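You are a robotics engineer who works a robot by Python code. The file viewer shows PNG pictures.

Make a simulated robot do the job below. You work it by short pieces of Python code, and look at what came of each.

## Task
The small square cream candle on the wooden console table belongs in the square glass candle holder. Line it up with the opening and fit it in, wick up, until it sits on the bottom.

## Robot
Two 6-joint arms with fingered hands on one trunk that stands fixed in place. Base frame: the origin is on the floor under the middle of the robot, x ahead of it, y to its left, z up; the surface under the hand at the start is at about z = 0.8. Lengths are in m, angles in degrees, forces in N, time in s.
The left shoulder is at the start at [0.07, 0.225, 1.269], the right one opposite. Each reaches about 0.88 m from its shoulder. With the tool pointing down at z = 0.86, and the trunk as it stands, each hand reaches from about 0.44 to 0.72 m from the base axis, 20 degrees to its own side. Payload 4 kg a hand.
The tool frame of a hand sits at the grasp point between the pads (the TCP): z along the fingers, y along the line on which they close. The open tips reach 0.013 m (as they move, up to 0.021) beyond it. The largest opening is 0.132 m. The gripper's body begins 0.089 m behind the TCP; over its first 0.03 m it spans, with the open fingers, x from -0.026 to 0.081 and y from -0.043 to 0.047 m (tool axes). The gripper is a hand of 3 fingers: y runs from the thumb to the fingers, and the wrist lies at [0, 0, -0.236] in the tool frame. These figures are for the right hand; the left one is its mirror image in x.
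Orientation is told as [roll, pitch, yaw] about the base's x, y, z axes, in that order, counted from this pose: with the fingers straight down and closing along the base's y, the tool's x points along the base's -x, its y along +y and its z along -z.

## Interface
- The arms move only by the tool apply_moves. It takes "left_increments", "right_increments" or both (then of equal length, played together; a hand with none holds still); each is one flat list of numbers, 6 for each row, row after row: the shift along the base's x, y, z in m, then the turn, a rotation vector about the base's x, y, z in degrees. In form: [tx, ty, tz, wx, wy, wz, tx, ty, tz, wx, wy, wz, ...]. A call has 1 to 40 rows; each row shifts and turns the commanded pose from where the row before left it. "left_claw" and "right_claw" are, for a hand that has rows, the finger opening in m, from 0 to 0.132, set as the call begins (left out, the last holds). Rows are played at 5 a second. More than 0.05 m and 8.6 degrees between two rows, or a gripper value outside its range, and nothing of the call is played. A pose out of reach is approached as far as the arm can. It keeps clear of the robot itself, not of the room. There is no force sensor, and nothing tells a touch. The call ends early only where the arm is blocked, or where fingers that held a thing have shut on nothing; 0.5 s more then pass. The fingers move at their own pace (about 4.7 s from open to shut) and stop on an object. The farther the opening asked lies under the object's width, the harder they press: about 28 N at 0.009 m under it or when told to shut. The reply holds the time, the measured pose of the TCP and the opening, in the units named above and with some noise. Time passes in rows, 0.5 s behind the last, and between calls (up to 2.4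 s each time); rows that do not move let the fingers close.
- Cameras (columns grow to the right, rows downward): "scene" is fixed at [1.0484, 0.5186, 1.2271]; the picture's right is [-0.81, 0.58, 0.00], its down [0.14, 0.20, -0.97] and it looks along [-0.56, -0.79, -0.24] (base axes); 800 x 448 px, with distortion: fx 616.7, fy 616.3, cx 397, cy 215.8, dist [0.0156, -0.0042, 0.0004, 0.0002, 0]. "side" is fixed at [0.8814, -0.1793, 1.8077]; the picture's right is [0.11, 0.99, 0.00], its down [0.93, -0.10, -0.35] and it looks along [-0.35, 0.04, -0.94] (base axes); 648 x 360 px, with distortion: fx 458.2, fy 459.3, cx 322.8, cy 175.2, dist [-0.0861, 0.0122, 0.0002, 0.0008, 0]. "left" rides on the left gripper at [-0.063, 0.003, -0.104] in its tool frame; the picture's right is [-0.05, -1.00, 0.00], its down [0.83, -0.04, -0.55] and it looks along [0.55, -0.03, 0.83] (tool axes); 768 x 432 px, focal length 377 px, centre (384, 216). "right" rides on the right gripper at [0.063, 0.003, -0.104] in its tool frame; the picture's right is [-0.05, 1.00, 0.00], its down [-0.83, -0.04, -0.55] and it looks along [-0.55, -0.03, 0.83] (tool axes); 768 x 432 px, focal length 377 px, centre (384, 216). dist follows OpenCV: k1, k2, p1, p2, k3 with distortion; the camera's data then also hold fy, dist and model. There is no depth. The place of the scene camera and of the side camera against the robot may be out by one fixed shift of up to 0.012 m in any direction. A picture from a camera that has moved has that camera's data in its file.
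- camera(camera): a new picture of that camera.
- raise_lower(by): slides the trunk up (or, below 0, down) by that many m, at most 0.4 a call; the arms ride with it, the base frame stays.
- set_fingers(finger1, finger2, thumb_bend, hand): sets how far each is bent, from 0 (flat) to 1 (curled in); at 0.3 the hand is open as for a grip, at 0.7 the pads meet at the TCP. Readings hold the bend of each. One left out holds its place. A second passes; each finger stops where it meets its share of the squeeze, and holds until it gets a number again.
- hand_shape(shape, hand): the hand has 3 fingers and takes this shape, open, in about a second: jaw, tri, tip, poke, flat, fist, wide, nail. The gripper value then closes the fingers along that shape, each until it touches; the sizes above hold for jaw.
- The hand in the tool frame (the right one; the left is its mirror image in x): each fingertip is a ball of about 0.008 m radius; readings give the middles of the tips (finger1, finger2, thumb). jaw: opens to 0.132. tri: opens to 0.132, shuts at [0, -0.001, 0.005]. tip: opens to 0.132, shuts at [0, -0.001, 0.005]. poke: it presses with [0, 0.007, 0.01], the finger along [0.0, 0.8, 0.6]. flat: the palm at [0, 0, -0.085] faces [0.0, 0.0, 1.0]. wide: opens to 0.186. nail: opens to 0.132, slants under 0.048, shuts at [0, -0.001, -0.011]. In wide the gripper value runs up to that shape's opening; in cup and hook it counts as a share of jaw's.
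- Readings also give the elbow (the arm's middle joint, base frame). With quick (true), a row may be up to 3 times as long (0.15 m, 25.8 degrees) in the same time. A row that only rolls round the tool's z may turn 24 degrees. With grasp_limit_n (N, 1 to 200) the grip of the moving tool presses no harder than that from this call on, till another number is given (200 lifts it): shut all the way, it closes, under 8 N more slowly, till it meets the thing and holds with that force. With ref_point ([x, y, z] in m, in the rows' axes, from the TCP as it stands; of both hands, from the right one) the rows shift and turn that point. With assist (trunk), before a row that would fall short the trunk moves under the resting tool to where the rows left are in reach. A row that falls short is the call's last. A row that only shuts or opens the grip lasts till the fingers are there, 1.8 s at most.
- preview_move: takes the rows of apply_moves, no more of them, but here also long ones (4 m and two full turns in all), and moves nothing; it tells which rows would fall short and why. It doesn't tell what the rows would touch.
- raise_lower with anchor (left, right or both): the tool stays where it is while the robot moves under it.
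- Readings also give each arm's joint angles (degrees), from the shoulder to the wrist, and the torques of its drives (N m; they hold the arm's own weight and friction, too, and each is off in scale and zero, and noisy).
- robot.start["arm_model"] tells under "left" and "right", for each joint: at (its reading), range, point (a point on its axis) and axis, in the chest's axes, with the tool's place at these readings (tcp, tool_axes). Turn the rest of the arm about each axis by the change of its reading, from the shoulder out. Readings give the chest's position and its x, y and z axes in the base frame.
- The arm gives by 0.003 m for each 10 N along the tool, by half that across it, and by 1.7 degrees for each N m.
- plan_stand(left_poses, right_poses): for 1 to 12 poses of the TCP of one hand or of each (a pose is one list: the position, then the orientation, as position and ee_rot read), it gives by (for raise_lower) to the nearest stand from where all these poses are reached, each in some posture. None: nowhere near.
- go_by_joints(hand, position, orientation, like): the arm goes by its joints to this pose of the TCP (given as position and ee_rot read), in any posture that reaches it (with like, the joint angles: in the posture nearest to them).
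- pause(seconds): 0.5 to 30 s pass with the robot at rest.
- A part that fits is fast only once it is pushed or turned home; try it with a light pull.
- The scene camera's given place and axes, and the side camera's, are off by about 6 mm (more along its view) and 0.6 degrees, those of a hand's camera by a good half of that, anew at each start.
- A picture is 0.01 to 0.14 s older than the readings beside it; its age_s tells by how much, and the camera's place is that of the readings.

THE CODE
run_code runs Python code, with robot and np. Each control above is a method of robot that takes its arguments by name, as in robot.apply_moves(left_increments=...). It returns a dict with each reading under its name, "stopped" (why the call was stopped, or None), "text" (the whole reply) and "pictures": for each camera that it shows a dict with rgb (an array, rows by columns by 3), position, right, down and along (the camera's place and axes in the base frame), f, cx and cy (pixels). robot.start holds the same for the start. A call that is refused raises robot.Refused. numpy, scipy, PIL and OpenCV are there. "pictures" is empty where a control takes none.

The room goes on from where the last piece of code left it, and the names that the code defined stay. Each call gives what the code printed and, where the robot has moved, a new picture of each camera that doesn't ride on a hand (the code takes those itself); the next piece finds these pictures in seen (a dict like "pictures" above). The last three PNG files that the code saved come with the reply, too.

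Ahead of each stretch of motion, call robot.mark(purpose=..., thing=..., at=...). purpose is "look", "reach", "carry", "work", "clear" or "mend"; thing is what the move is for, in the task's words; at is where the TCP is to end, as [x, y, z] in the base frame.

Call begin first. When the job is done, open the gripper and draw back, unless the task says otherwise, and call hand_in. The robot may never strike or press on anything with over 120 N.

Request:
begin()

```text
The code runs in /workdir/runs/start0.
clock: 0.0
left_position: [0.659, 0.2257, 1.0675]
left_ee_rot: [0.0, 0.1, 0.0]
left_gripper_width: 0.132
left_shape: jaw
left_bend: [0.3, 0.3, 0.3]
left_fingertips: [[-0.0119, 0.0737, 0.0053], [0.0119, 0.0742, 0.0053], [-0.0004, -0.0743, 0.0051]]
left_joint angles: [128.2, 0.0, 0.0, 67.4, 0.0, -59.8, 90.0]
left_joint torques: [16.14, 0.81, 0.77, -6.34, 0.23, 0.14, 0.05]
left_elbow: [0.3426, 0.2222, 1.4444]
right_position: [0.4263, -0.466, 0.9804]
right_ee_rot: [-0.2, 0.7, 0.1]
right_gripper_width: 0.1318
right_shape: jaw
right_bend: [0.3, 0.3, 0.3]
right_fingertips: [[0.0122, 0.0743, 0.0045], [-0.0122, 0.0746, 0.0045], [-0.0005, -0.0756, 0.0034]]
right_joint angles: [171.9, 89.1, 0.0, 110.2, 87.8, 81.9, 110.4]
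right_joint torques: [23.19, -12.71, -0.33, -2.03, 0.04, -0.25, -0.07]
right_elbow: [0.0994, -0.5476, 1.2715]
trunk travel left (down, up): [-0.802, 0.038]
chest position: [0.0243, 0.0005, 1.2688]
chest axes: [[0.9998, 0.0001, -0.0192], [-0.0001, 1.0, 0.0], [0.0192, 0.0, 0.9998]]
at 0 s; pictures: scene, side
```

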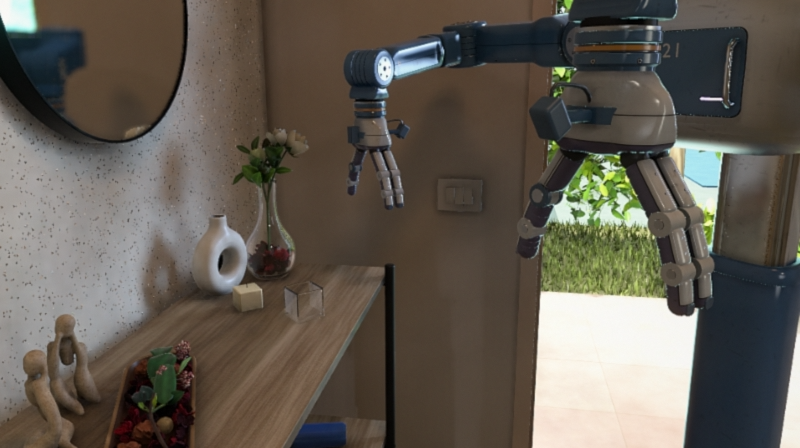

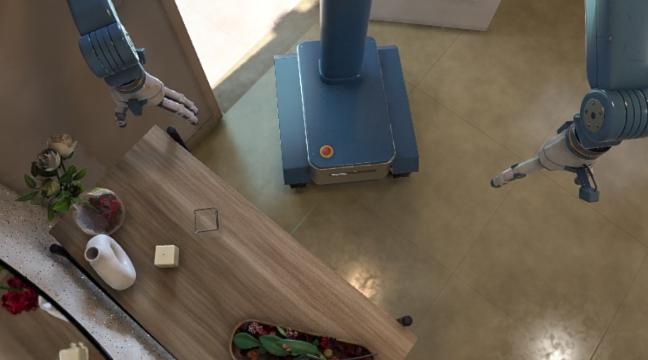

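```python
from PIL import Image
import cv2
print(robot.start.keys())
P=robot.start['pictures']
for k,v in P.items():
    print(k,{a:b for a,b in v.items() if a!='rgb'})
def crop(rgb,box,s,name):
    im=Image.fromarray(rgb).crop(box)
    im=im.resize((im.width*s,im.height*s),Image.BICUBIC); im.save(name)
crop(P['scene']['rgb'],(215,260,345,340),8,'a.png')
crop(P['side']['rgb'],(135,190,245,285),9,'b.png')
r=robot.camera(camera='right')
print(r['text'])
pr0=r['pictures']['right']
print({a:b for a,b in pr0.items() if a!='rgb'})
Image.fromarray(pr0['rgb']).save('c.png')
print(robot.start['arm_model'])
```

```text
dict_keys(['stopped', 'text', 'clock', 'left_position', 'left_ee_rot', 'left_gripper_width', 'left_shape', 'left_bend', 'left_fingertips', 'left_joint angles', 'left_joint torques', 'left_elbow', 'right_position', 'right_ee_rot', 'right_gripper_width', 'right_shape', 'right_bend', 'right_fingertips', 'right_joint angles', 'right_joint torques', 'right_elbow', 'trunk travel left (down, up)', 'chest position', 'chest axes', 'pictures', 'arm_model'])
scene {'position': array([1.0484, 0.5186, 1.2271]), 'right': array([-0.8147,  0.5799,  0.    ]), 'down': array([ 0.1398,  0.1964, -0.9705]), 'along': array([-0.5628, -0.7906, -0.2411]), 'f': 616.7, 'cx': 397.0, 'cy': 215.8, 'fy': 616.3, 'dist': array([ 0.0156, -0.0042,  0.0004,  0.0002,  0.    ]), 'model': 'radial', 'age_s': 0.09}
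right {'position': array([ 0.3634, -0.4619,  1.0857]), 'right': array([ 0.0514,  0.9987, -0.0042]), 'down': array([ 0.8391, -0.0409,  0.5424]), 'along': array([ 0.5415, -0.0315, -0.8401]), 'f': 377.4, 'cx': 384.0, 'cy': 216.0, 'age_s': 0.094}
left {'position': array([0.7231, 0.2274, 1.1685]), 'right': array([ 5.190e-02, -9.987e-01, -2.000e-04]), 'down': array([-0.83  , -0.0432,  0.5561]), 'along': array([-0.5554, -0.0287, -0.8312]), 'f': 377.4, 'cx': 384.0, 'cy': 216.0, 'age_s': 0.076}
side {'position': array([ 0.8814, -0.1793,  1.8077]), 'right': array([0.1056, 0.9944, 0.    ]), 'down': array([ 0.9321, -0.0989, -0.3484]), 'along': array([-0.3464,  0.0368, -0.9374]), 'f': 458.2, 'cx': 322.8, 'cy': 175.2, 'fy': 459.3, 'dist': array([-0.0861,  0.0122,  0.0002,  0.0008,  0.    ]), 'model': 'radial', 'age_s': 0.095}
taken
{'position': array([ 0.3634, -0.4619,  1.0857]), 'right': array([ 0.0514,  0.9987, -0.0042]), 'down': array([ 0.8391, -0.0409,  0.5424]), 'along': array([ 0.5415, -0.0315, -0.8401]), 'f': 377.4, 'cx': 384.0, 'cy': 216.0, 'age_s': 0.094}
{'left': {'at': [128.19, 0.02, 0.0, 67.39, 0.0, -59.78, 89.95], 'range': [[-66.0, 170.0], [-23.0, 147.0], [0.0, 0.0], [2.0, 144.0], [-164.0, 164.0], [-115.0, 115.0], [-172.0, 172.0]], 'point': [[0.0456, 0.155, 0.0013], [0.0456, 0.225, 0.0013], [0.1205, 0.225, 0.0626], [0.3143, 0.2251, 0.1824], [0.418, 0.2251, 0.161], [0.6084, 0.2252, 0.0593], [0.6105, 0.2251, 0.0044]], 'axis': [[0.0, -1.0, 0.0], [-0.6332, 0.0, 0.774], [0.0, 0.0, 0.0], [-0.0002, 1.0, -0.0002], [-0.8821, -0.0001, 0.471], [0.0002, -1.0, 0.0002], [-0.037, 0.0002, 0.9993]], 'slides': [False, False, False, False, False, False, False], 'tcp': [0.6172, 0.2251, -0.1769], 'tool_axes': [[-0.9993, 0.0006, -0.037], [0.0006, 1.0, -0.0002], [0.037, -0.0002, -0.9993]]}, 'right':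 {'at': [171.93, 89.1, 0.0, 110.16, 87.81, 81.93, 110.38], 'range': [[-66.0, 170.0], [-23.0, 147.0], [0.0, 0.0], [2.0, 144.0], [-164.0, 164.0], [-115.0, 115.0], [-172.0, 172.0]], 'point': [[0.0456, -0.155, 0.0013], [0.0456, -0.225, 0.0013], [0.0458, -0.3217, 0.0028], [0.076, -0.5475, 0.0027], [0.1809, -0.5407, -0.0102], [0.3819, -0.4663, -0.036], [0.3832, -0.4664, -0.091]], 'axis': [[0.0, -1.0, 0.0], [0.9926, 0.0, -0.1214], [0.0, 0.0, 0.0], [0.1214, 0.0157, 0.9925], [0.9311, 0.3446, -0.1194], [-0.3483, 0.9373, -0.0108], [0.0236, -0.0027, -0.9997]], 'slides': [False, False, False, False, False, False, False], 'tcp': [0.3875, -0.4669, -0.2723], 'tool_axes': [[-0.9997, -0.0003, -0.0236], [-0.0002, 1.0, -0.0027], [0.0236, -0.0027, -0.9997]]}}
at 0 s; pictures: a.png, b.png, c.png
```

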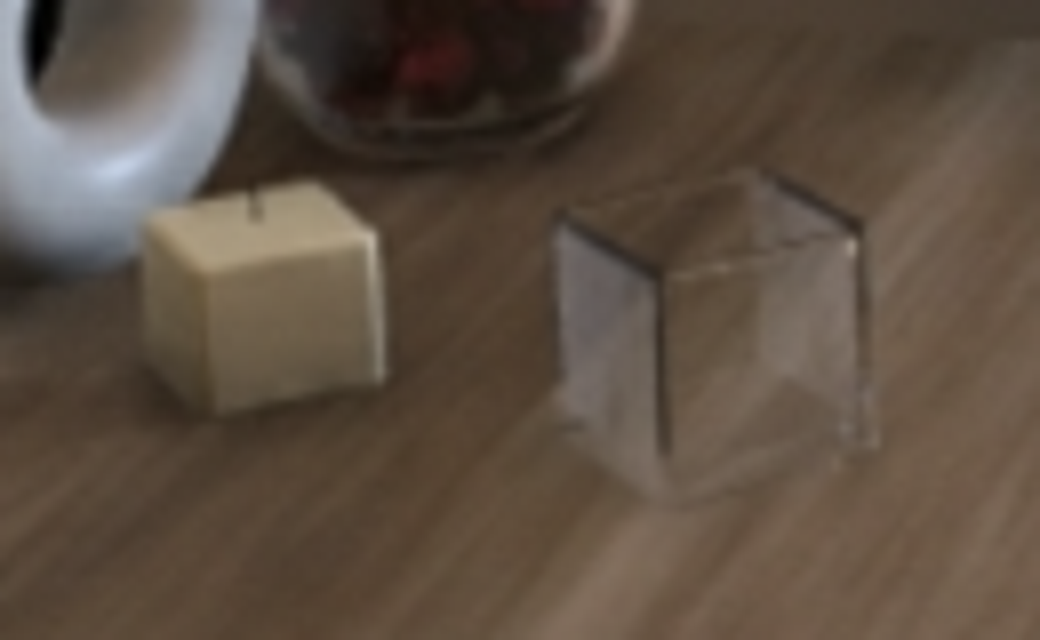

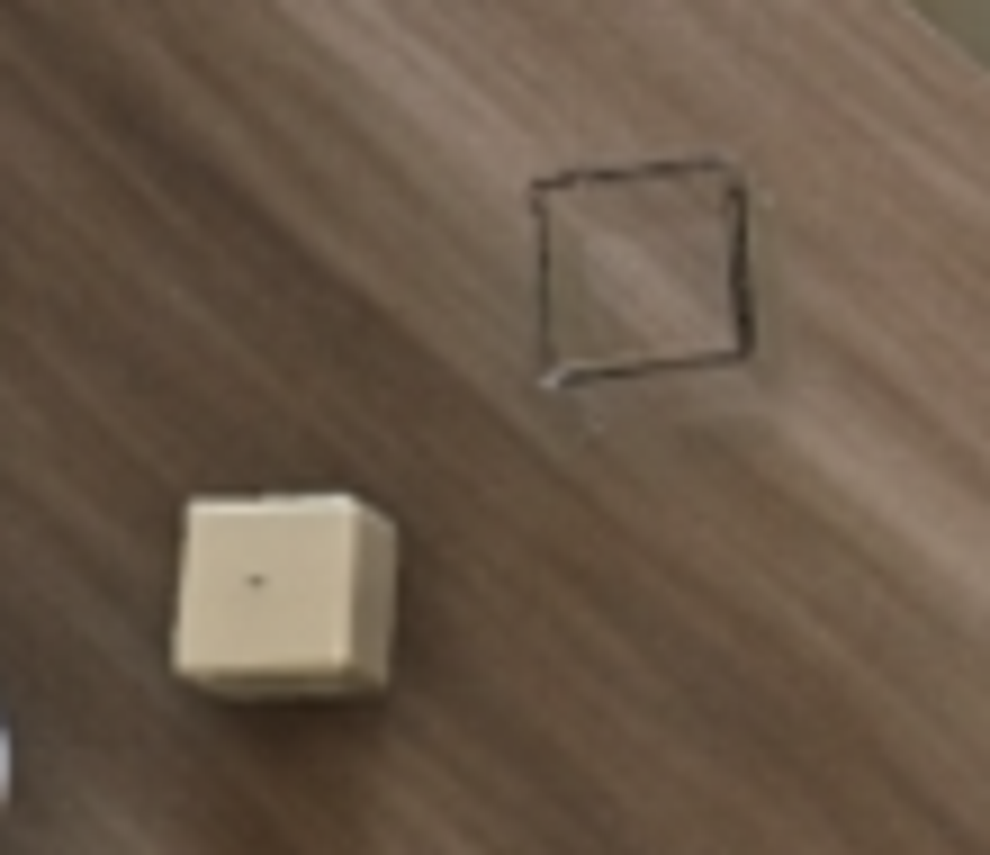

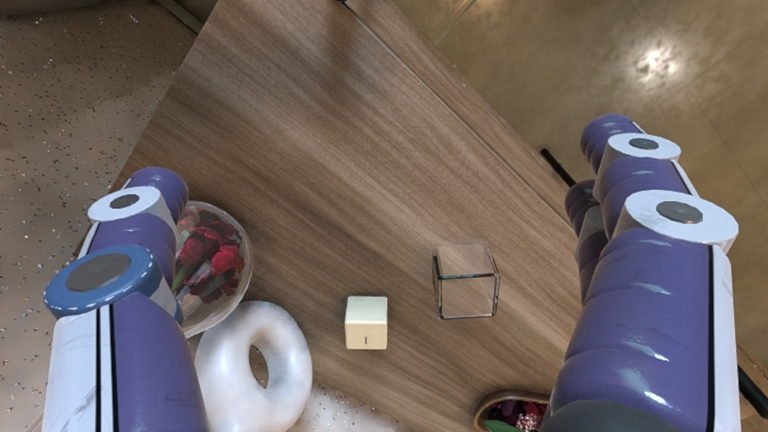

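```python
crop(pr0['rgb'],(330,280,405,365),12,'a.png')
crop(pr0['rgb'],(420,230,515,330),10,'b.png')
def ray(c,u,v):
    K=np.array([[c['f'],0,c['cx']],[0,c.get('fy',c['f']),c['cy']],[0,0,1]])
    d=c.get('dist',np.zeros(5))
    xy=cv2.undistortPoints(np.array([[[u,v]]],float),K,np.array(d,float))[0,0]
    r=c['along']+xy[0]*c['right']+xy[1]*c['down']
    return np.array(c['position']),r/np.linalg.norm(r)
def proj(c,p):
    p=np.atleast_2d(p)-c['position']
    q=np.stack([p@c['right'],p@c['down'],p@c['along']],1)
    K=np.array([[c['f'],0,c['cx']],[0,c.get('fy',c['f']),c['cy']],[0,0,1]])
    d=np.array(c.get('dist',np.zeros(5)),float)
    return cv2.projectPoints(q,np.zeros(3),np.zeros(3),K,d)[0][:,0]
def tri(obs):
    A=np.zeros((3,3));b=np.zeros(3)
    rs=[ray(*o) for o in obs]
    for o,r in rs:
        M=np.eye(3)-np.outer(r,r);A+=M;b+=M@o
    p=np.linalg.solve(A,b)
    return p,[np.linalg.norm(np.cross(p-o,r)) for o,r in rs]
def onz(c,u,v,z):
    o,r=ray(c,u,v);return o+r*(z-o[2])/r[2]
sc=P['scene'];sd=P['side']
def S(x,y):return (sc,215+x/8-.5,260+y/8-.5)
def D(x,y):return (sd,135+x/9-.5,190+y/9-.5)
np.set_printoptions(precision=4,suppress=True)
# candle top corners: (+x,-y),(+x,+y),(-x,+y),(-x,-y)
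for s,d in zip([(143,217),(207,272),(378,232),(315,180)],[(172,672),(347,668),(357,494),(188,498)]):
    print(tri([S(*s),D(*d)]))
for s,d in zip([(555,212),(660,277),(862,229),(760,172)],[(545,385),(750,355),(738,160),(533,182)]):
    print(tri([S(*s),D(*d)]))
```

```text
(array([ 0.6802, -0.5244,  0.8288]), [np.float64(0.004107614465486156), np.float64(0.004107614465486291)])
(array([ 0.6827, -0.4814,  0.8294]), [np.float64(0.004816764184010805), np.float64(0.0048167641840106265)])
(array([ 0.6422, -0.4787,  0.8308]), [np.float64(0.0036050795595277425), np.float64(0.003605079559527459)])
(array([ 0.6393, -0.5207,  0.8303]), [np.float64(0.003279254097021966), np.float64(0.003279254097022017)])
(array([ 0.623 , -0.4279,  0.8466]), [np.float64(0.004519473558942653), np.float64(0.0045194735589423685)])
(array([ 0.6215, -0.3785,  0.8469]), [np.float64(0.0037414977275890713), np.float64(0.0037414977275889295)])
(array([ 0.5723, -0.38  ,  0.8463]), [np.float64(0.0037413102277219683), np.float64(0.003741310227721795)])
(array([ 0.5713, -0.4309,  0.844 ]), [np.float64(0.004430856232106363), np.float64(0.004430856232106554)])
at 0 s; pictures: a.png, b.png
```

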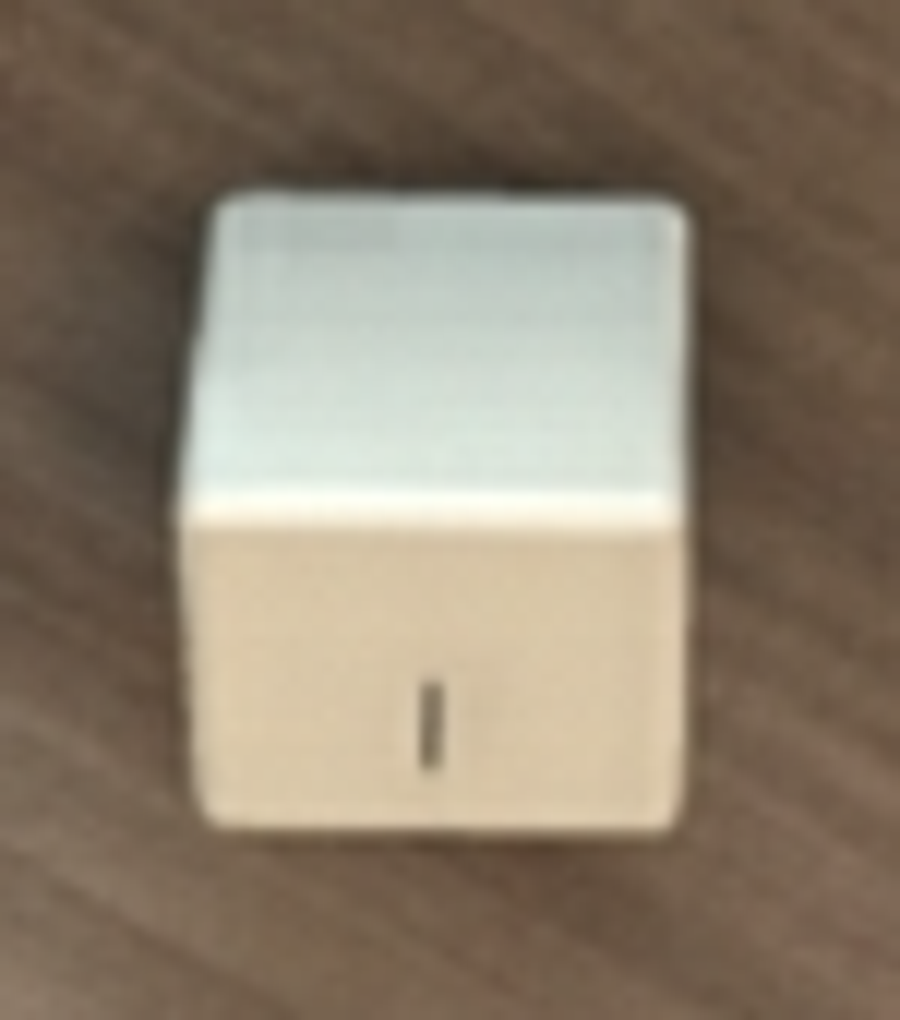

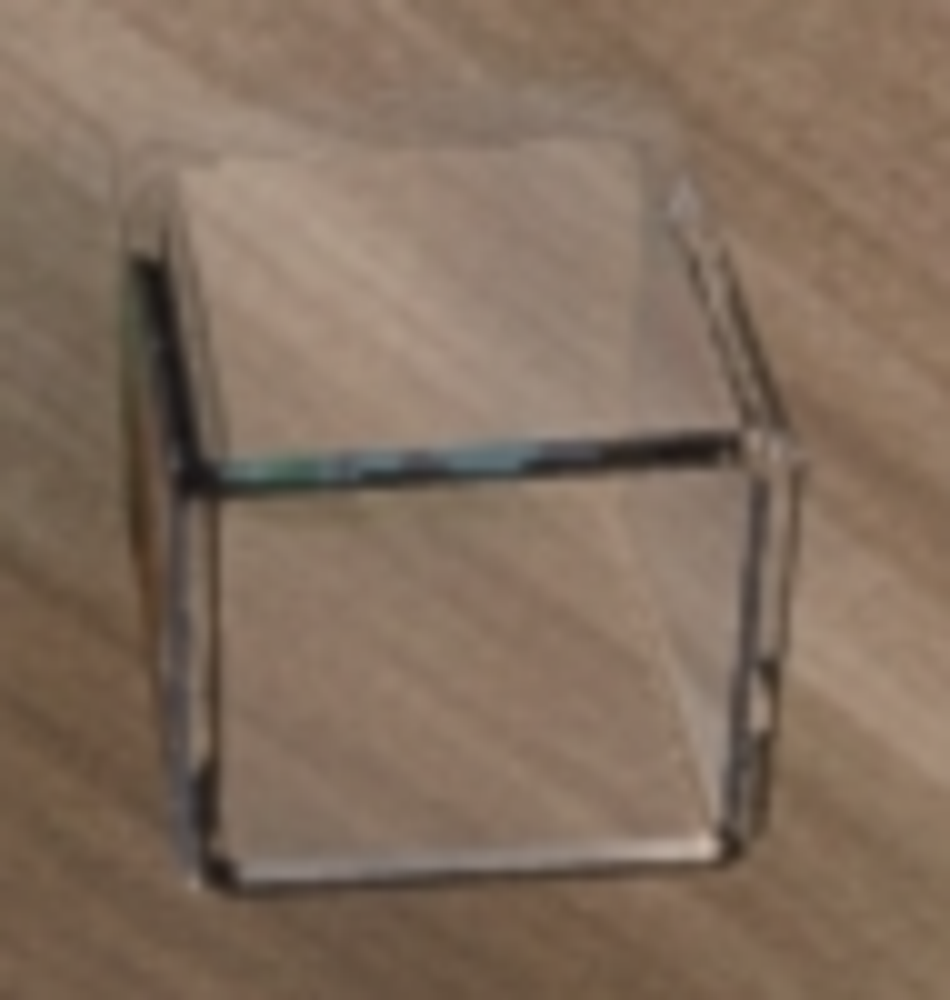

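```python
def R1(x,y):return (pr0,330+x/12-.5,280+y/12-.5)
def R2(x,y):return (pr0,420+x/10-.5,230+y/10-.5)
for s,d,r in zip([(143,217),(207,272),(378,232),(315,180)],[(172,672),(347,668),(357,494),(188,498)],[(197,830),(685,835),(688,515),(178,510)]):
    print(tri([S(*s),D(*d),R1(*r)]), tri([D(*d),R1(*r)])[0], tri([S(*s),R1(*r)])[0])
print('bottom', tri([S(386,382),D(398,520),R1(692,195)]), tri([S(213,417),D(388,693)]))
for s,d,r in zip([(555,212),(660,277),(862,229),(760,172)],[(545,385),(750,355),(738,160),(533,182)],[(190,893),(755,855),(790,440),(185,475)]):
    print(tri([S(*s),D(*d),R2(*r)]), tri([D(*d),R2(*r)])[0], tri([S(*s),R2(*r)])[0])
print('bottom', tri([S(878,445),R2(685,130)]))
# average several frames for less grain
def avg(cam,n=8):
    ims=[robot.camera(camera=cam)['pictures'][cam] for i in range(n)]
    c=dict(ims[-1]); c['rgbf']=np.mean([i['rgb'].astype(float) for i in ims],0); c['rgb']=c['rgbf'].round().astype(np.uint8)
    for k in ['position','right','down','along']: c[k]=np.mean([i[k] for i in ims],0)
    return c
scA=avg('scene'); sdA=avg('side'); prA=avg('right')
def cropn(c,box,s,name,lo=None,hi=None):
    a=c['rgbf'][box[1]:box[3],box[0]:box[2]]
    a=cv2.resize(a,None,fx=s,fy=s,interpolation=cv2.INTER_CUBIC)
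    lo=np.percentile(a,.2) if lo is None else lo; hi=np.percentile(a,99.8) if hi is None else hi
    Image.fromarray(np.clip((a-lo)/(hi-lo)*255,0,255).astype(np.uint8)).save(name)
cropn(scA,(275,270,335,330),16,'a.png')
cropn(sdA,(185,197,233,245),20,'b.png')
cropn(prA,(420,230,515,330),10,'c.png')
print(robot.camera(camera='right').keys(), prA['position'],prA['along'])
```

```text
(array([ 0.6826, -0.5198,  0.8337]), [np.float64(0.0054006597454088565), np.float64(0.0046832503232158455), np.float64(0.0025451167894747126)]) [ 0.6854 -0.5209  0.8352] [ 0.6807 -0.5167  0.8345]
(array([ 0.6848, -0.4778,  0.8339]), [np.float64(0.005983612481198876), np.float64(0.004940785524683298), np.float64(0.0024007786444157817)]) [ 0.6882 -0.479   0.8349] [ 0.6823 -0.4752  0.8348]
(array([ 0.6444, -0.4755,  0.8349]), [np.float64(0.0047976474980640955), np.float64(0.0038189382480594497), np.float64(0.002198190054491484)]) [ 0.6468 -0.4764  0.8363] [ 0.6429 -0.4733  0.8355]
(array([ 0.6418, -0.5166,  0.8348]), [np.float64(0.0046911861729604185), np.float64(0.003811019970573219), np.float64(0.0024072069874335415)]) [ 0.644  -0.5174  0.8366] [ 0.6406 -0.5139  0.8354]
bottom (array([ 0.6441, -0.4755,  0.7993]), [np.float64(0.004707204513139766), np.float64(0.003940858104158675), np.float64(0.0025858180445520102)]) (array([ 0.6832, -0.4818,  0.795 ]), [np.float64(0.004702749090618523), np.float64(0.004702749090618451)])
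(array([ 0.6248, -0.4267,  0.8496]), [np.float64(0.005766319329979547), np.float64(0.0038184415842621097), np.float64(0.002482749977899472)]) [ 0.6281 -0.4279  0.85  ] [ 0.6223 -0.4258  0.8506]
(array([ 0.6231, -0.3771,  0.8495]), [np.float64(0.00468402890167394), np.float64(0.003362760022619169), np.float64(0.0018717781475852844)]) [ 0.6256 -0.3781  0.8502] [ 0.6213 -0.3761  0.8502]
(array([ 0.5743, -0.3789,  0.8489]), [np.float64(0.004933773520891118), np.float64(0.0031052075283463263), np.float64(0.0022325091509099474)]) [ 0.5768 -0.38    0.8497] [ 0.5728 -0.378   0.8496]
(array([ 0.5745, -0.4285,  0.8485]), [np.float64(0.006450001483051316), np.float64(0.0037175873571628428), np.float64(0.003403314626278819)]) [ 0.5775 -0.4299  0.8505] [ 0.573  -0.4268  0.8493]
bottom (array([ 0.5748, -0.3742,  0.802 ]), [np.float64(0.0056249793204202194), np.float64(0.005624979320420269)])
dict_keys(['stopped', 'text', 'taken', 'pictures']) [ 0.3634 -0.4619  1.0857] [ 0.5415 -0.0315 -0.8401]
at 0 s; pictures: a.png, b.png, c.png
```

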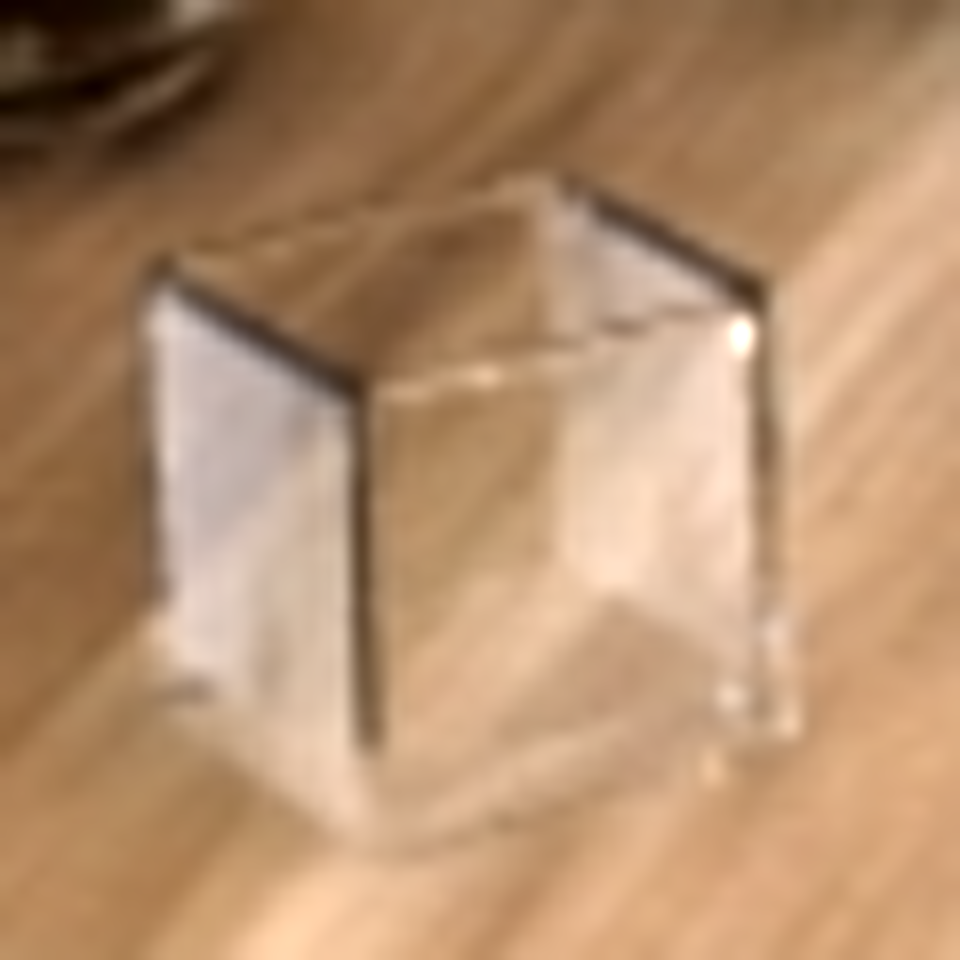

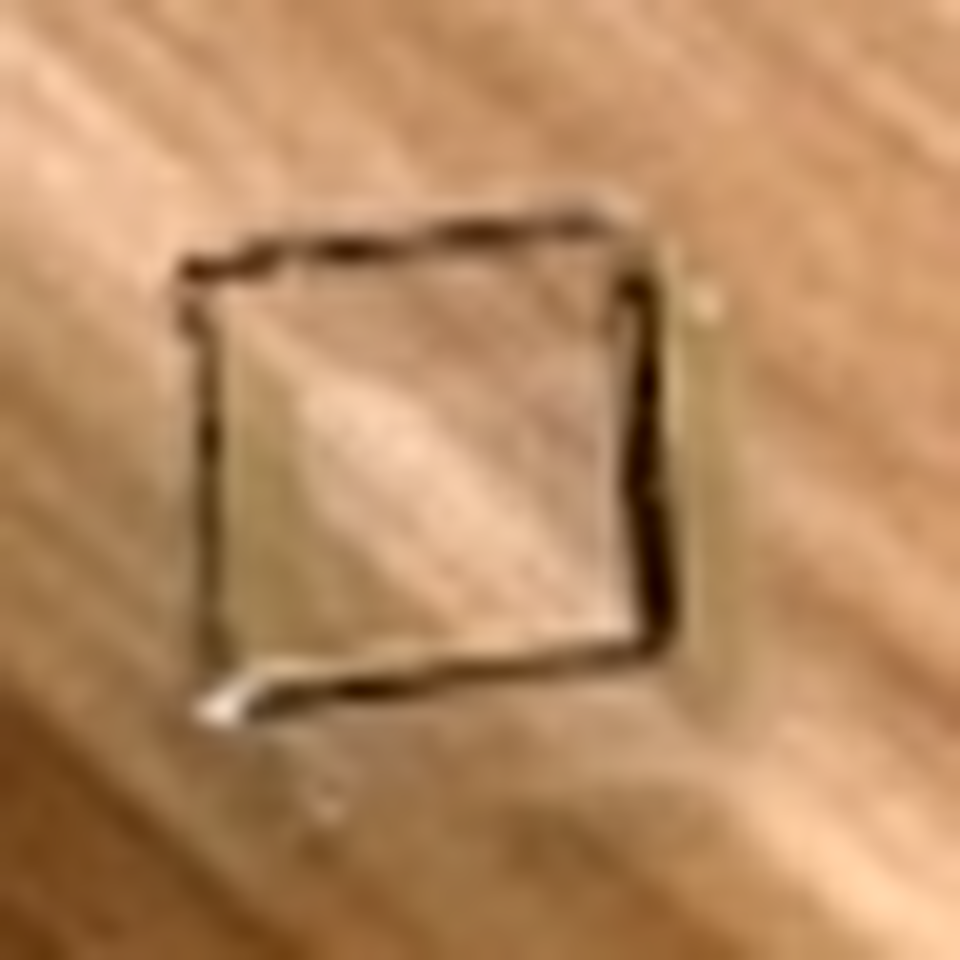

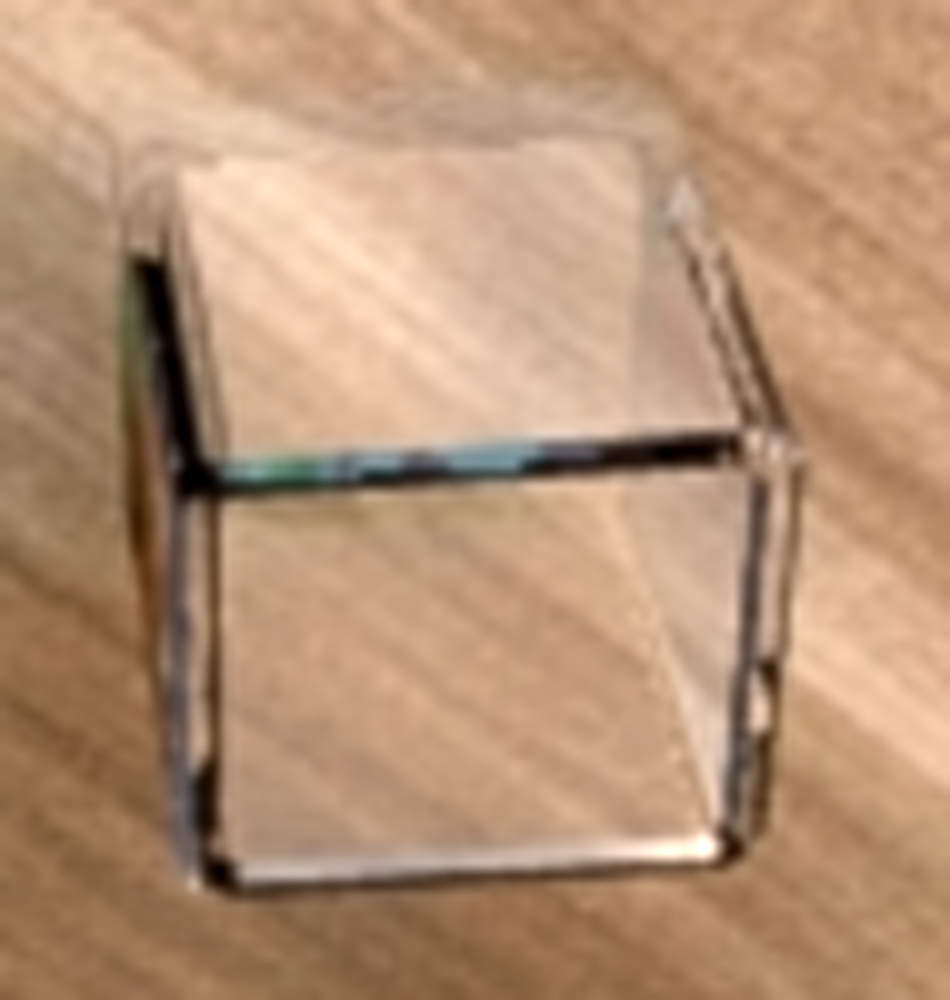

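```python
print('white vase mouth',tri([(sc,218,216),(sd,92,253)]))
print('rose',tri([(sc,296,143),(sd,62,145)]))
print('glass vase base',tri([(sc,271,268),(sd,103,212),(pr0,205,258)]))
for uv in [(135,275),(130,262),(120,247),(125,289)]:
    print(uv,[onz(sd,*uv,z) for z in (0.82,0.86,0.90)])
for uv in [(312,370),(300,325),(270,302)]:
    print(uv,[onz(pr0,*uv,z) for z in (0.82,0.86,0.90)])
print('table corners',onz(sd,156,125,.8),onz(sd,417,338,.8),onz(sd,50,231,.8),onz(sd,175,358,.8))
from scipy.spatial.transform import Rotation as Rot
for pitch in (0,-4,-6,-8,-10,-14):
    try:
        r=robot.plan_stand(right_poses=[[0.664,-0.497,0.835,0,pitch,-3],[0.664,-0.497,0.90,0,pitch,-3],[0.599,-0.403,0.90,0,pitch,1.5],[0.599,-0.403,0.865,0,pitch,1.5]])
        print(pitch,r['text'])
    except Exception as e: print(pitch,e)
```

```text
white vase mouth (array([ 0.6701, -0.6061,  0.9439]), [np.float64(0.0045410073981829065), np.float64(0.004541007398182931)])
rose (array([ 0.4962, -0.615 ,  1.0687]), [np.float64(0.0037775926534525392), np.float64(0.0037775926534523866)])
glass vase base (array([ 0.5584, -0.6356,  0.8215]), [np.float64(0.012886546605024895), np.float64(0.011703915864075617), np.float64(0.01052499123748905)])
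(135, 275) [array([ 0.7022, -0.5695,  0.82  ]), array([ 0.7094, -0.5537,  0.86  ]), array([ 0.7167, -0.5379,  0.9   ])]
(130, 262) [array([ 0.6728, -0.5814,  0.82  ]), array([ 0.6812, -0.5652,  0.86  ]), array([ 0.6897, -0.5489,  0.9   ])]
(120, 247) [array([ 0.6372, -0.6052,  0.82  ]), array([ 0.6471, -0.5879,  0.86  ]), array([ 0.657 , -0.5707,  0.9   ])]
(125, 289) [array([ 0.7303, -0.5909,  0.82  ]), array([ 0.7364, -0.5743,  0.86  ]), array([ 0.7425, -0.5576,  0.9   ])]
(312, 370) [array([ 0.7392, -0.5645,  0.82  ]), array([ 0.6826, -0.5491,  0.86  ]), array([ 0.6261, -0.5336,  0.9   ])]
(300, 325) [array([ 0.6641, -0.5653,  0.82  ]), array([ 0.6188, -0.5497,  0.86  ]), array([ 0.5736, -0.5342,  0.9   ])]
(270, 302) [array([ 0.6298, -0.5891,  0.82  ]), array([ 0.5897, -0.57  ,  0.86  ]), array([ 0.5496, -0.5508,  0.9   ])]
table corners [ 0.3336 -0.5372  0.8   ] [0.8915 0.0184 0.8   ] [ 0.579  -0.7834  0.8   ] [ 0.8799 -0.4893  0.8   ]
0 by: None
-4 by: None
-6 by: None
-8 by: None
-10 by: None
-14 by: -0.1
at 0 s; pictures: scene, side
```

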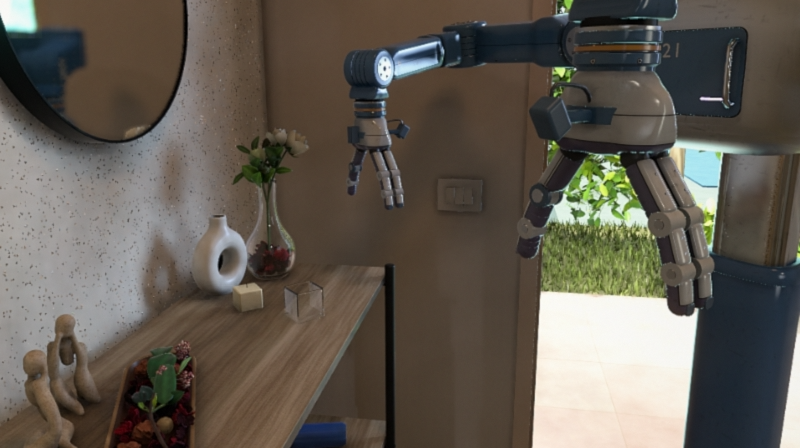

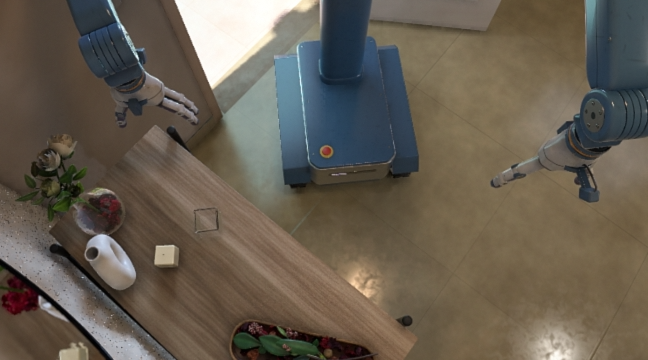

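```python
p0=np.array(robot.start['right_position']); R0=Rot.from_euler('xyz',robot.start['right_ee_rot'],degrees=True)
def prev(p,e):
    d=list(np.array(p)-p0)+list((Rot.from_euler('xyz',e,degrees=True)*R0.inv()).as_rotvec(degrees=True))
    try: return robot.preview_move(right_increments=[float(x) for x in d])['text']
    except Exception as ex: return 'REF '+str(ex)
for pitch in (0,-5,-8,-10,-12):
    for z in (0.835,0.93,0.98,1.03):
        print(pitch,z,prev([0.664,-0.497,z],[0,pitch,-3]))
for pitch in (-6,-8,-10,-11,-12,-13):
    print(pitch,robot.plan_stand(right_poses=[[0.664,-0.497,0.835,0,pitch,-3]])['text'])
```

```text
0 0.835 right hand would fall short: row 1 (row 1: joint 4 at its end (1 is at the shoulder); short by 0.11 m and 1.0 degrees; the last pose is in reach with the trunk moved by -0.1 m; with assist the robot looks for a place from which the rows are in reach)
right fingertips at the last pose, as now bent (base frame): [[0.649, -0.425, 0.833], [0.673, -0.426, 0.834], [0.653, -0.574, 0.832]]
0 0.93 right hand would fall short: row 1 (row 1: joint 4 at its end (1 is at the shoulder); short by 0.072 m and 1.0 degrees; another posture of the arm reaches the last pose; with assist the robot looks for a place from which the rows are in reach)
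right fingertips at the last pose, as now bent (base frame): [[0.649, -0.425, 0.928], [0.673, -0.426, 0.929], [0.653, -0.574, 0.927]]
0 0.98 right hand would fall short: row 1 (row 1: joint 4 at its end (1 is at the shoulder); short by 0.058 m and 1.0 degrees; another posture of the arm reaches the last pose; with assist the robot looks for a place from which the rows are in reach)
right fingertips at the last pose, as now bent (base frame): [[0.649, -0.425, 0.978], [0.673, -0.426, 0.979], [0.653, -0.574, 0.977]]
0 1.03 right hand would fall short: row 1 (row 1: joint 4 at its end (1 is at the shoulder); short by 0.05 m and 1.0 degrees; another posture of the arm reaches the last pose; with assist the robot looks for a place from which the rows are in reach)
right fingertips at the last pose, as now bent (base frame): [[0.649, -0.425, 1.028], [0.673, -0.426, 1.029], [0.653, -0.574, 1.027]]
-5 0.835 right hand would fall short: row 1 (row 1: joint 4 at its end (1 is at the shoulder); short by 0.104 m and 2.0 degrees; the last pose is in reach with the trunk moved by -0.05 m; with assist the robot looks for a place from which the rows are in reach)
right fingertips at the last pose, as now bent (base frame): [[0.649, -0.425, 0.832], [0.673, -0.426, 0.835], [0.653, -0.574, 0.832]]
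-5 0.93 right hand would fall short: row 1 (row 1: joint 4 at its end (1 is at the shoulder); short by 0.063 m and 1.0 degrees; another posture of the arm reaches the last pose; with assist the robot looks for a place from which the rows are in reach)
right fingertips at the last pose, as now bent (base frame): [[0.649, -0.425, 0.927], [0.673, -0.426, 0.93], [0.653, -0.574, 0.927]]
-5 0.98 right hand would fall short: row 1 (row 1: joint 4 at its end (1 is at the shoulder); short by 0.051 m and 1.0 degrees; another posture of the arm reaches the last pose; with assist the robot looks for a place from which the rows are in reach)
right fingertips at the last pose, as now bent (base frame): [[0.649, -0.425, 0.977], [0.673, -0.426, 0.98], [0.653, -0.574, 0.977]]
-5 1.03 right hand would fall short: row 1 (row 1: joint 4 at its end (1 is at the shoulder); short by 0.039 m and 1.0 degrees; another posture of the arm reaches the last pose; with assist the robot looks for a place from which the rows are in reach)
right fingertips at the last pose, as now bent (base frame): [[0.649, -0.425, 1.027], [0.673, -0.426, 1.03], [0.653, -0.574, 1.027]]
-8 0.835 right hand would fall short: row 1 (row 1: joint 4 at its end (1 is at the shoulder); short by 0.101 m and 3.0 degrees; another posture of the arm reaches the last pose; with assist the robot looks for a place from which the rows are in reach)
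right fingertips at the last pose, as now bent (base frame): [[0.65, -0.425, 0.831], [0.673, -0.426, 0.836], [0.654, -0.574, 0.832]]
-8 0.93 right hand would fall short: row 1 (row 1: joint 4 at its end (1 is at the shoulder); short by 0.058 m and 2.0 degrees; another posture of the arm reaches the last pose; with assist the robot looks for a place from which the rows are in reach)
right fingertips at the last pose, as now bent (base frame): [[0.65, -0.425, 0.926], [0.673, -0.426, 0.931], [0.654, -0.574, 0.927]]
-8 0.98 right hand would fall short: row 1 (row 1: joint 4 at its end (1 is at the shoulder); short by 0.044 m and 2.0 degrees; another posture of the arm reaches the last pose; with assist the robot looks for a place from which the rows are in reach)
right fingertips at the last pose, as now bent (base frame): [[0.65, -0.425, 0.976], [0.673, -0.426, 0.981], [0.654, -0.574, 0.977]]
-8 1.03 right hand would fall short: row 1 (row 1: joint 4 at its end (1 is at the shoulder); short by 0.032 m and 1.0 degrees; another posture of the arm reaches the last pose; with assist the robot looks for a place from which the rows are in reach)
right fingertips at the last pose, as now bent (base frame): [[0.65, -0.425, 1.026], [0.673, -0.426, 1.031], [0.654, -0.574, 1.027]]
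-10 0.835 right hand would fall short: row 1 (row 1: joint 4 at its end (1 is at the shoulder); short by 0.099 m and 4.0 degrees; another posture of the arm reaches the last pose; with assist the robot looks for a place from which the rows are in reach)
right fingertips at the last pose, as now bent (base frame): [[0.65, -0.425, 0.831], [0.673, -0.426, 0.837], [0.654, -0.574, 0.832]]
-10 0.93 right hand would fall short: row 1 (row 1: joint 4 at its end (1 is at the shoulder); short by 0.056 m and 2.0 degrees; another posture of the arm reaches the last pose; with assist the robot looks for a place from which the rows are in reach)
right fingertips at the last pose, as now bent (base frame): [[0.65, -0.425, 0.926], [0.673, -0.426, 0.932], [0.654, -0.574, 0.927]]
-10 0.98 right hand would fall short: row 1 (row 1: joint 4 at its end (1 is at the shoulder); short by 0.039 m and 2.0 degrees; another posture of the arm reaches the last pose; with assist the robot looks for a place from which the rows are in reach)
right fingertips at the last pose, as now bent (base frame): [[0.65, -0.425, 0.976], [0.673, -0.426, 0.982], [0.654, -0.574, 0.977]]
-10 1.03 right hand would fall short: row 1 (row 1: joint 4 at its end (1 is at the shoulder); short by 0.027 m and 1.0 degrees; another posture of the arm reaches the last pose; with assist the robot looks for a place from which the rows are in reach)
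right fingertips at the last pose, as now bent (base frame): [[0.65, -0.425, 1.026], [0.673, -0.426, 1.032], [0.654, -0.574, 1.027]]
-12 0.835 right hand would fall short: row 1 (row 1: joint 4 at its end (1 is at the shoulder); short by 0.098 m and 4.0 degrees; another posture of the arm reaches the last pose; with assist the robot looks for a place from which the rows are in reach)
right fingertips at the last pose, as now bent (base frame): [[0.65, -0.425, 0.83], [0.673, -0.426, 0.837], [0.654, -0.574, 0.832]]
-12 0.93 right hand would fall short: row 1 (row 1: joint 4 at its end (1 is at the shoulder); short by 0.053 m and 3.0 degrees; another posture of the arm reaches the last pose; with assist the robot looks for a place from which the rows are in reach)
right fingertips at the last pose, as now bent (base frame): [[0.65, -0.425, 0.925], [0.673, -0.426, 0.932], [0.654, -0.574, 0.927]]
-12 0.98 right hand would fall short: row 1 (row 1: joint 4 at its end (1 is at the shoulder); short by 0.037 m and 2.0 degrees; another posture of the arm reaches the last pose; with assist the robot looks for a place from which the rows are in reach)
right fingertips at the last pose, as now bent (base frame): [[0.65, -0.425, 0.975], [0.673, -0.426, 0.982], [0.654, -0.574, 0.977]]
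-12 1.03 right hand would fall short: row 1 (row 1: joint 4 at its end (1 is at the shoulder); short by 0.023 m and 1.0 degrees; another posture of the arm reaches the last pose; with assist the robot looks for a place from which the rows are in reach)
right fingertips at the last pose, as now bent (base frame): [[0.65, -0.425, 1.025], [0.673, -0.426, 1.032], [0.654, -0.574, 1.027]]
-6 by: None
-8 by: None
-10 by: None
-11 by: None
-12 by: -0.2
-13 by: -0.2
at 0 s; pictures: scene, side
```

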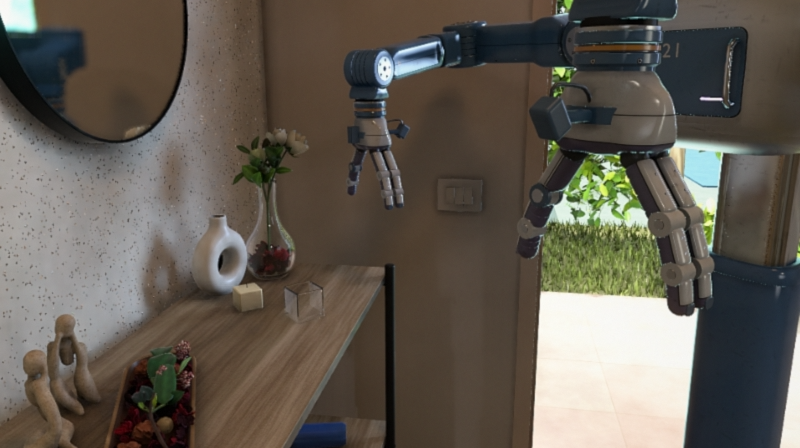

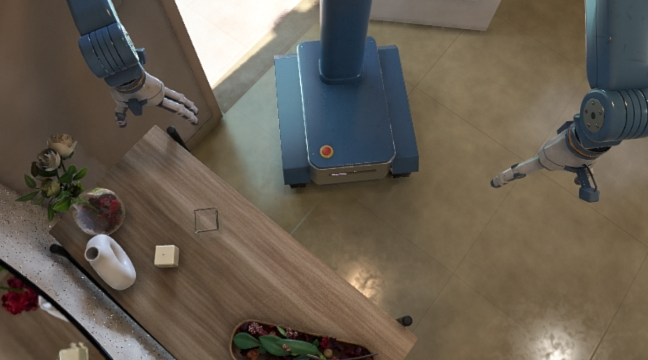

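```python
am=robot.start['arm_model']['right']
at=np.array(am['at']);pts=np.array(am['point']);axs=np.array(am['axis']);rng=np.array(am['range'])
def fk(q):
    R=np.eye(3);t=np.zeros(3);out=[]
    for i in range(7):
        out.append(R@pts[i]+t)
        if np.linalg.norm(axs[i])<.5: continue
        Ri=Rot.from_rotvec(axs[i]/np.linalg.norm(axs[i])*np.radians(q[i]-at[i])).as_matrix()
        ti=pts[i]-Ri@pts[i]
        t=R@ti+t;R=R@Ri
    return R@np.array(am['tcp'])+t,R@np.array(am['tool_axes']).T,np.array(out)
# chest frame such that model matches the TCP reading
Rc=R0.as_matrix()@np.diag([-1,1,-1])@np.array(am['tool_axes'])
tc=p0-Rc@np.array(am['tcp'])
print(Rc,tc)
from scipy.optimize import least_squares
def ik(p,e,q0,dz=0):
    Rt=Rot.from_euler('xyz',e,degrees=True).as_matrix()@np.diag([-1,1,-1])
    def f(x):
        q=np.insert(x,2,0);a,R,_=fk(q)
        return np.r_[(Rc@a+tc+[0,0,dz]-p)*10,Rot.from_matrix(Rc@R@Rt.T).as_rotvec()]
    s=least_squares(f,np.delete(q0,2))
    q=np.insert(s.x,2,0);q=(q+180)%360-180
    return q,np.linalg.norm(s.fun[:3])/10
rs=np.random.default_rng(0)
def allik(p,e,dz=0):
    L=[]
    for i in range(40):
        q,err=ik(np.array(p),e,rs.uniform(rng[:,0],rng[:,1]+1e-9),dz)
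        if err<1e-3 and not any(np.abs(q-x).max()<2 for x in L): L.append(q)
    for q in L: print('   ',q.round(0),'OK' if np.all((q>=rng[:,0]-2)&(q<=rng[:,1]+2)) else '--', (Rc@fk(q)[2][3]+tc+[0,0,dz]).round(2))
for p,e,dz in [([.45,-.467,.98],[0,0,0],0),([.55,-.48,.98],[0,-4,-2],0),([.664,-.497,.835],[0,-6,-3],-.15),([.599,-.403,.87],[0,-6,1.5],-.15)]:
    print(p,e,dz);allik(p,e,dz)
```

```text
[[ 0.9993 -0.0015  0.0358]
 [ 0.0015  1.      0.0009]
 [-0.0358 -0.0008  0.9993]] [0.0481 0.0006 1.266 ]
[0.45, -0.467, 0.98] [0, 0, 0] 0
    [  29.   49.    0.  -84. -133.  115.   86.] -- [ 0.17 -0.47  1.06]
    [156.  67.   0. 106. -75. -60. -73.] OK [ 0.18 -0.52  1.37]
    [-170.  113.    0.  106.   70.  105.  105.] -- [ 0.14 -0.52  1.15]
    [156.  67.   0. 106. 105.  60. 107.] OK [ 0.18 -0.52  1.37]
    [-170.  113.    0.  106. -110. -105.  -75.] -- [ 0.14 -0.52  1.15]
    [  29.   49.    0.  -84.   47. -115.  -94.] -- [ 0.17 -0.47  1.06]
    [-43. 131.   0. -84. 135. -49. -95.] -- [ 0.22 -0.47  1.44]
    [-43. 131.   0. -84. -45.  49.  85.] -- [ 0.22 -0.47  1.44]
[0.55, -0.48, 0.98] [0, -4, -2] 0
    [-147.  137.    0.   86.   41.  115.   89.] -- [ 0.25 -0.44  1.08]
    [136.  43.   0.  86. -40. -44. -92.] OK [ 0.28 -0.44  1.41]
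    [136.  43.   0.  86. 140.  44.  88.] OK [ 0.28 -0.44  1.41]
    [ -58.  144.    0.  -64.  160.  -50. -107.] -- [ 0.3  -0.41  1.43]
    [-58. 144.   0. -64. -20.  50.  73.] -- [ 0.3  -0.41  1.43]
    [-147.  137.    0.   86. -139. -115.  -91.] -- [ 0.25 -0.44  1.08]
    [  47.   36.    0.  -64. -152.  110.   76.] -- [ 0.26 -0.41  1.06]
    [  47.   36.    0.  -64.   28. -110. -104.] -- [ 0.26 -0.41  1.06]
[0.664, -0.497, 0.835] [0, -6, -3] -0.15
    [  72.   27.    0.  -26. -169.   93.   69.] -- [ 0.36 -0.37  0.99]
    [-120.  151.    0.   47.   17.  103.   73.] -- [ 0.35 -0.38  1.  ]
    [-120.  151.    0.   47. -163. -103. -107.] -- [ 0.35 -0.38  1.  ]
    [112.  29.   0.  47. 171.  57.  70.] -- [ 0.37 -0.38  1.19]
    [ 112.   29.    0.   47.   -9.  -57. -110.] OK [ 0.37 -0.38  1.19]
    [  72.   27.    0.  -26.   11.  -93. -111.] -- [ 0.36 -0.37  0.99]
    [-80. 153.   0. -26.  -2.  67.  67.] -- [ 0.37 -0.37  1.19]
[0.599, -0.403, 0.87] [0, -6, 1.5] -0.15
    [-136.  152.    0.   85.   27.  123.   86.] -- [ 0.31 -0.38  0.93]
    [  56.   24.    0.  -63.   17. -114. -103.] -- [ 0.32 -0.36  0.92]
    [135.  28.   0.  85. -25. -43. -95.] OK [ 0.32 -0.38  1.29]
    [135.  28.   0.  85. 155.  43.  85.] OK [ 0.32 -0.38  1.29]
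    [-56. 156.   0. -63. -13.  52.  75.] -- [ 0.33 -0.36  1.3 ]
    [  56.   24.    0.  -63. -163.  114.   77.] -- [ 0.32 -0.36  0.92]
    [-136.  152.    0.   85. -153. -122.  -94.] -- [ 0.31 -0.38  0.93]
    [ -57.  156.    0.  -63.  167.  -52. -105.] -- [ 0.33 -0.36  1.3 ]
at 0 s; pictures: none, as the robot has not moved
```

```python
qg=np.array([112,29,0,47,171,57,70.])
for dz in (-.1,-.15,-.2,-.25,-.3,-.35):
    for e in ([0,0,-3],[0,-3,-3],[0,-6,-3],[-3,-3,-3],[-5,-5,-3],[3,-3,-3],[-8,0,-93]):
        q,err=ik(np.array([.664,-.497,.835]),e,qg,dz)
        print(dz,e,q.round(0),round(err,4))
```

```text
-0.1 [0, 0, -3] [ 94.  26.   0.  23. 178.  70.  68.] 0.0
-0.1 [0, -3, -3] [101.  27.   0.  36. 176.  61.  68.] 0.0
-0.1 [0, -6, -3] [105.  28.   0.  44. 175.  54.  68.] 0.0
-0.1 [-3, -3, -3] [103.  26.   0.  39. 172.  58.  71.] 0.0
-0.1 [-5, -5, -3] [106.  26.   0.  46. 168.  52.  74.] 0.0
-0.1 [3, -3, -3] [  99.   28.    0.   31. -180.   64.   65.] 0.0
-0.1 [-8, 0, -93] [ 87.  24.   0.  11. 179.  78. 159.] 0.0041
-0.15 [0, 0, -3] [103.  27.   0.  30. 174.  71.  69.] 0.0
-0.15 [0, -3, -3] [108.  28.   0.  40. 172.  63.  70.] 0.0
-0.15 [0, -6, -3] [112.  29.   0.  47. 171.  57.  70.] 0.0
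-0.15 [-3, -3, -3] [110.  27.   0.  43. 168.  61.  73.] 0.0
-0.15 [-5, -5, -3] [113.  27.   0.  49. 165.  55.  76.] 0.0
-0.15 [3, -3, -3] [107.  29.   0.  36. 176.  66.  67.] 0.0
-0.15 [-8, 0, -93] [ 92.  25.   0.  11. 177.  84. 159.] 0.0032
-0.2 [0, 0, -3] [109.  27.   0.  32. 172.  75.  70.] 0.0
-0.2 [0, -3, -3] [114.  28.   0.  41. 170.  67.  71.] 0.0
-0.2 [0, -6, -3] [118.  29.   0.  48. 168.  61.  71.] 0.0
-0.2 [-3, -3, -3] [116.  27.   0.  44. 166.  65.  73.] 0.0
-0.2 [-5, -5, -3] [119.  27.   0.  50. 162.  60.  76.] 0.0
-0.2 [3, -3, -3] [112.  29.   0.  37. 173.  70.  68.] 0.0
-0.2 [-8, 0, -93] [ 97.  25.   0.  11. 174.  88. 159.] 0.003
-0.25 [0, 0, -3] [113.  26.   0.  29. 170.  80.  70.] 0.0
-0.25 [0, -3, -3] [118.  28.   0.  39. 168.  73.  71.] 0.0
-0.25 [0, -6, -3] [123.  29.   0.  47. 167.  67.  72.] 0.0
-0.25 [-3, -3, -3] [120.  27.   0.  43. 165.  70.  74.] 0.0
-0.25 [-5, -5, -3] [123.  27.   0.  49. 161.  65.  76.] 0.0
-0.25 [3, -3, -3] [116.  28.   0.  36. 172.  76.  69.] 0.0
-0.25 [-8, 0, -93] [102.  25.   0.  11. 172.  92. 159.] 0.0034
-0.3 [0, 0, -3] [113.  26.   0.  20. 171.  89.  69.] 0.0
-0.3 [0, -3, -3] [121.  27.   0.  34. 168.  80.  71.] 0.0
-0.3 [0, -6, -3] [126.  28.   0.  43. 166.  73.  72.] 0.0
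-0.3 [-3, -3, -3] [122.  26.   0.  38. 165.  77.  73.] 0.0
-0.3 [-5, -5, -3] [126.  26.   0.  45. 161.  72.  76.] 0.0
-0.3 [3, -3, -3] [118.  28.   0.  30. 172.  83.  69.] 0.0
-0.3 [-8, 0, -93] [107.  24.   0.  11. 171.  96. 159.] 0.0043
-0.35 [0, 0, -3] [112.  25.   0.  11. 171.  97.  68.] 0.0012
-0.35 [0, -3, -3] [119.  26.   0.  22. 169.  90.  69.] 0.0
-0.35 [0, -6, -3] [126.  27.   0.  35. 167.  81.  71.] 0.0
-0.35 [-3, -3, -3] [122.  25.   0.  29. 165.  86.  71.] 0.0
-0.35 [-5, -5, -3] [127.  25.   0.  38. 162.  79.  74.] 0.0
-0.35 [3, -3, -3] [112.  26.   0.  11. 175.  97.  67.] 0.0002
-0.35 [-8, 0, -93] [112.  24.   0.  11. 169.  98. 159.] 0.006
at 0 s; pictures: none, as the robot has not moved
```

```python
print(robot.preview_move(right_increments=[0,0,0,0,0,0])['text'])
for p,e in [([.47,-.467,.98],[0,0,0]),([.52,-.467,.98],[0,0,0]),([.56,-.48,1.0],[0,0,0]),([.6,-.48,1.0],[0,0,0]),([.62,-.49,1.03],[0,0,0]),([.64,-.497,1.03],[0,0,0]),([.664,-.497,1.03],[-5,-5,0]),([.664,-.497,1.03],[-8,-8,0]),([.664,-.497,1.08],[0,-3,0]),([.664,-.497,1.13],[0,-3,0]),([.664,-.497,1.03],[-8,0,-93]),([.664,-.497,1.03],[-15,0,-93])]:
    print(p,e,prev(p,e).split('\n')[0])
```

```text
every row is in reach
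right fingertips at the last pose, as now bent (base frame): [[0.407, -0.394, 0.978], [0.431, -0.394, 0.979], [0.419, -0.543, 0.978]]
[0.47, -0.467, 0.98] [0, 0, 0] every row is in reach
[0.52, -0.467, 0.98] [0, 0, 0] every row is in reach
[0.56, -0.48, 1.0] [0, 0, 0] every row is in reach
[0.6, -0.48, 1.0] [0, 0, 0] every row is in reach
[0.62, -0.49, 1.03] [0, 0, 0] every row is in reach
[0.64, -0.497, 1.03] [0, 0, 0] right hand would fall short: row 1 (row 1: joint 4 at its end (1 is at the shoulder); short by 0.025 m and 0.0 degrees; another posture of the arm reaches the last pose; with assist the robot looks for a place from which the rows are in reach)
[0.664, -0.497, 1.03] [-5, -5, 0] right hand would fall short: row 1 (row 1: joint 4 at its end (1 is at the shoulder); short by 0.011 m and 0.0 degrees; another posture of the arm reaches the last pose; with assist the robot looks for a place from which the rows are in reach)
[0.664, -0.497, 1.03] [-8, -8, 0] every row is in reach
[0.664, -0.497, 1.08] [0, -3, 0] right hand would fall short: row 1 (row 1: joint 4 at its end (1 is at the shoulder); short by 0.04 m and 1.0 degrees; another posture of the arm reaches the last pose; with assist the robot looks for a place from which the rows are in reach)
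[0.664, -0.497, 1.13] [0, -3, 0] right hand would fall short: row 1 (row 1: joint 4 at its end (1 is at the shoulder); short by 0.037 m and 1.0 degrees; another posture of the arm reaches the last pose; with assist the robot looks for a place from which the rows are in reach)
[0.664, -0.497, 1.03] [-8, 0, -93] right hand would fall short: row 1 (row 1: joint 4 at its end (1 is at the shoulder); short by 0.043 m and 15.0 degrees; no clear posture reaches the last pose from here; it does with the tool turned by [-1.0, -30.0, 2.0] degrees about the base axes; with assist the robot looks for a place from which the rows are in reach)
[0.664, -0.497, 1.03] [-15, 0, -93] right hand would fall short: row 1 (row 1: joint 4 at its end (1 is at the shoulder); short by 0.053 m and 20.0 degrees; no clear posture reaches the last pose from here; it does with the tool turned by [-1.0, -30.0, 2.0] degrees about the base axes; with assist the robot looks for a place from which the rows are in reach)
at 0 s; pictures: scene, side
```

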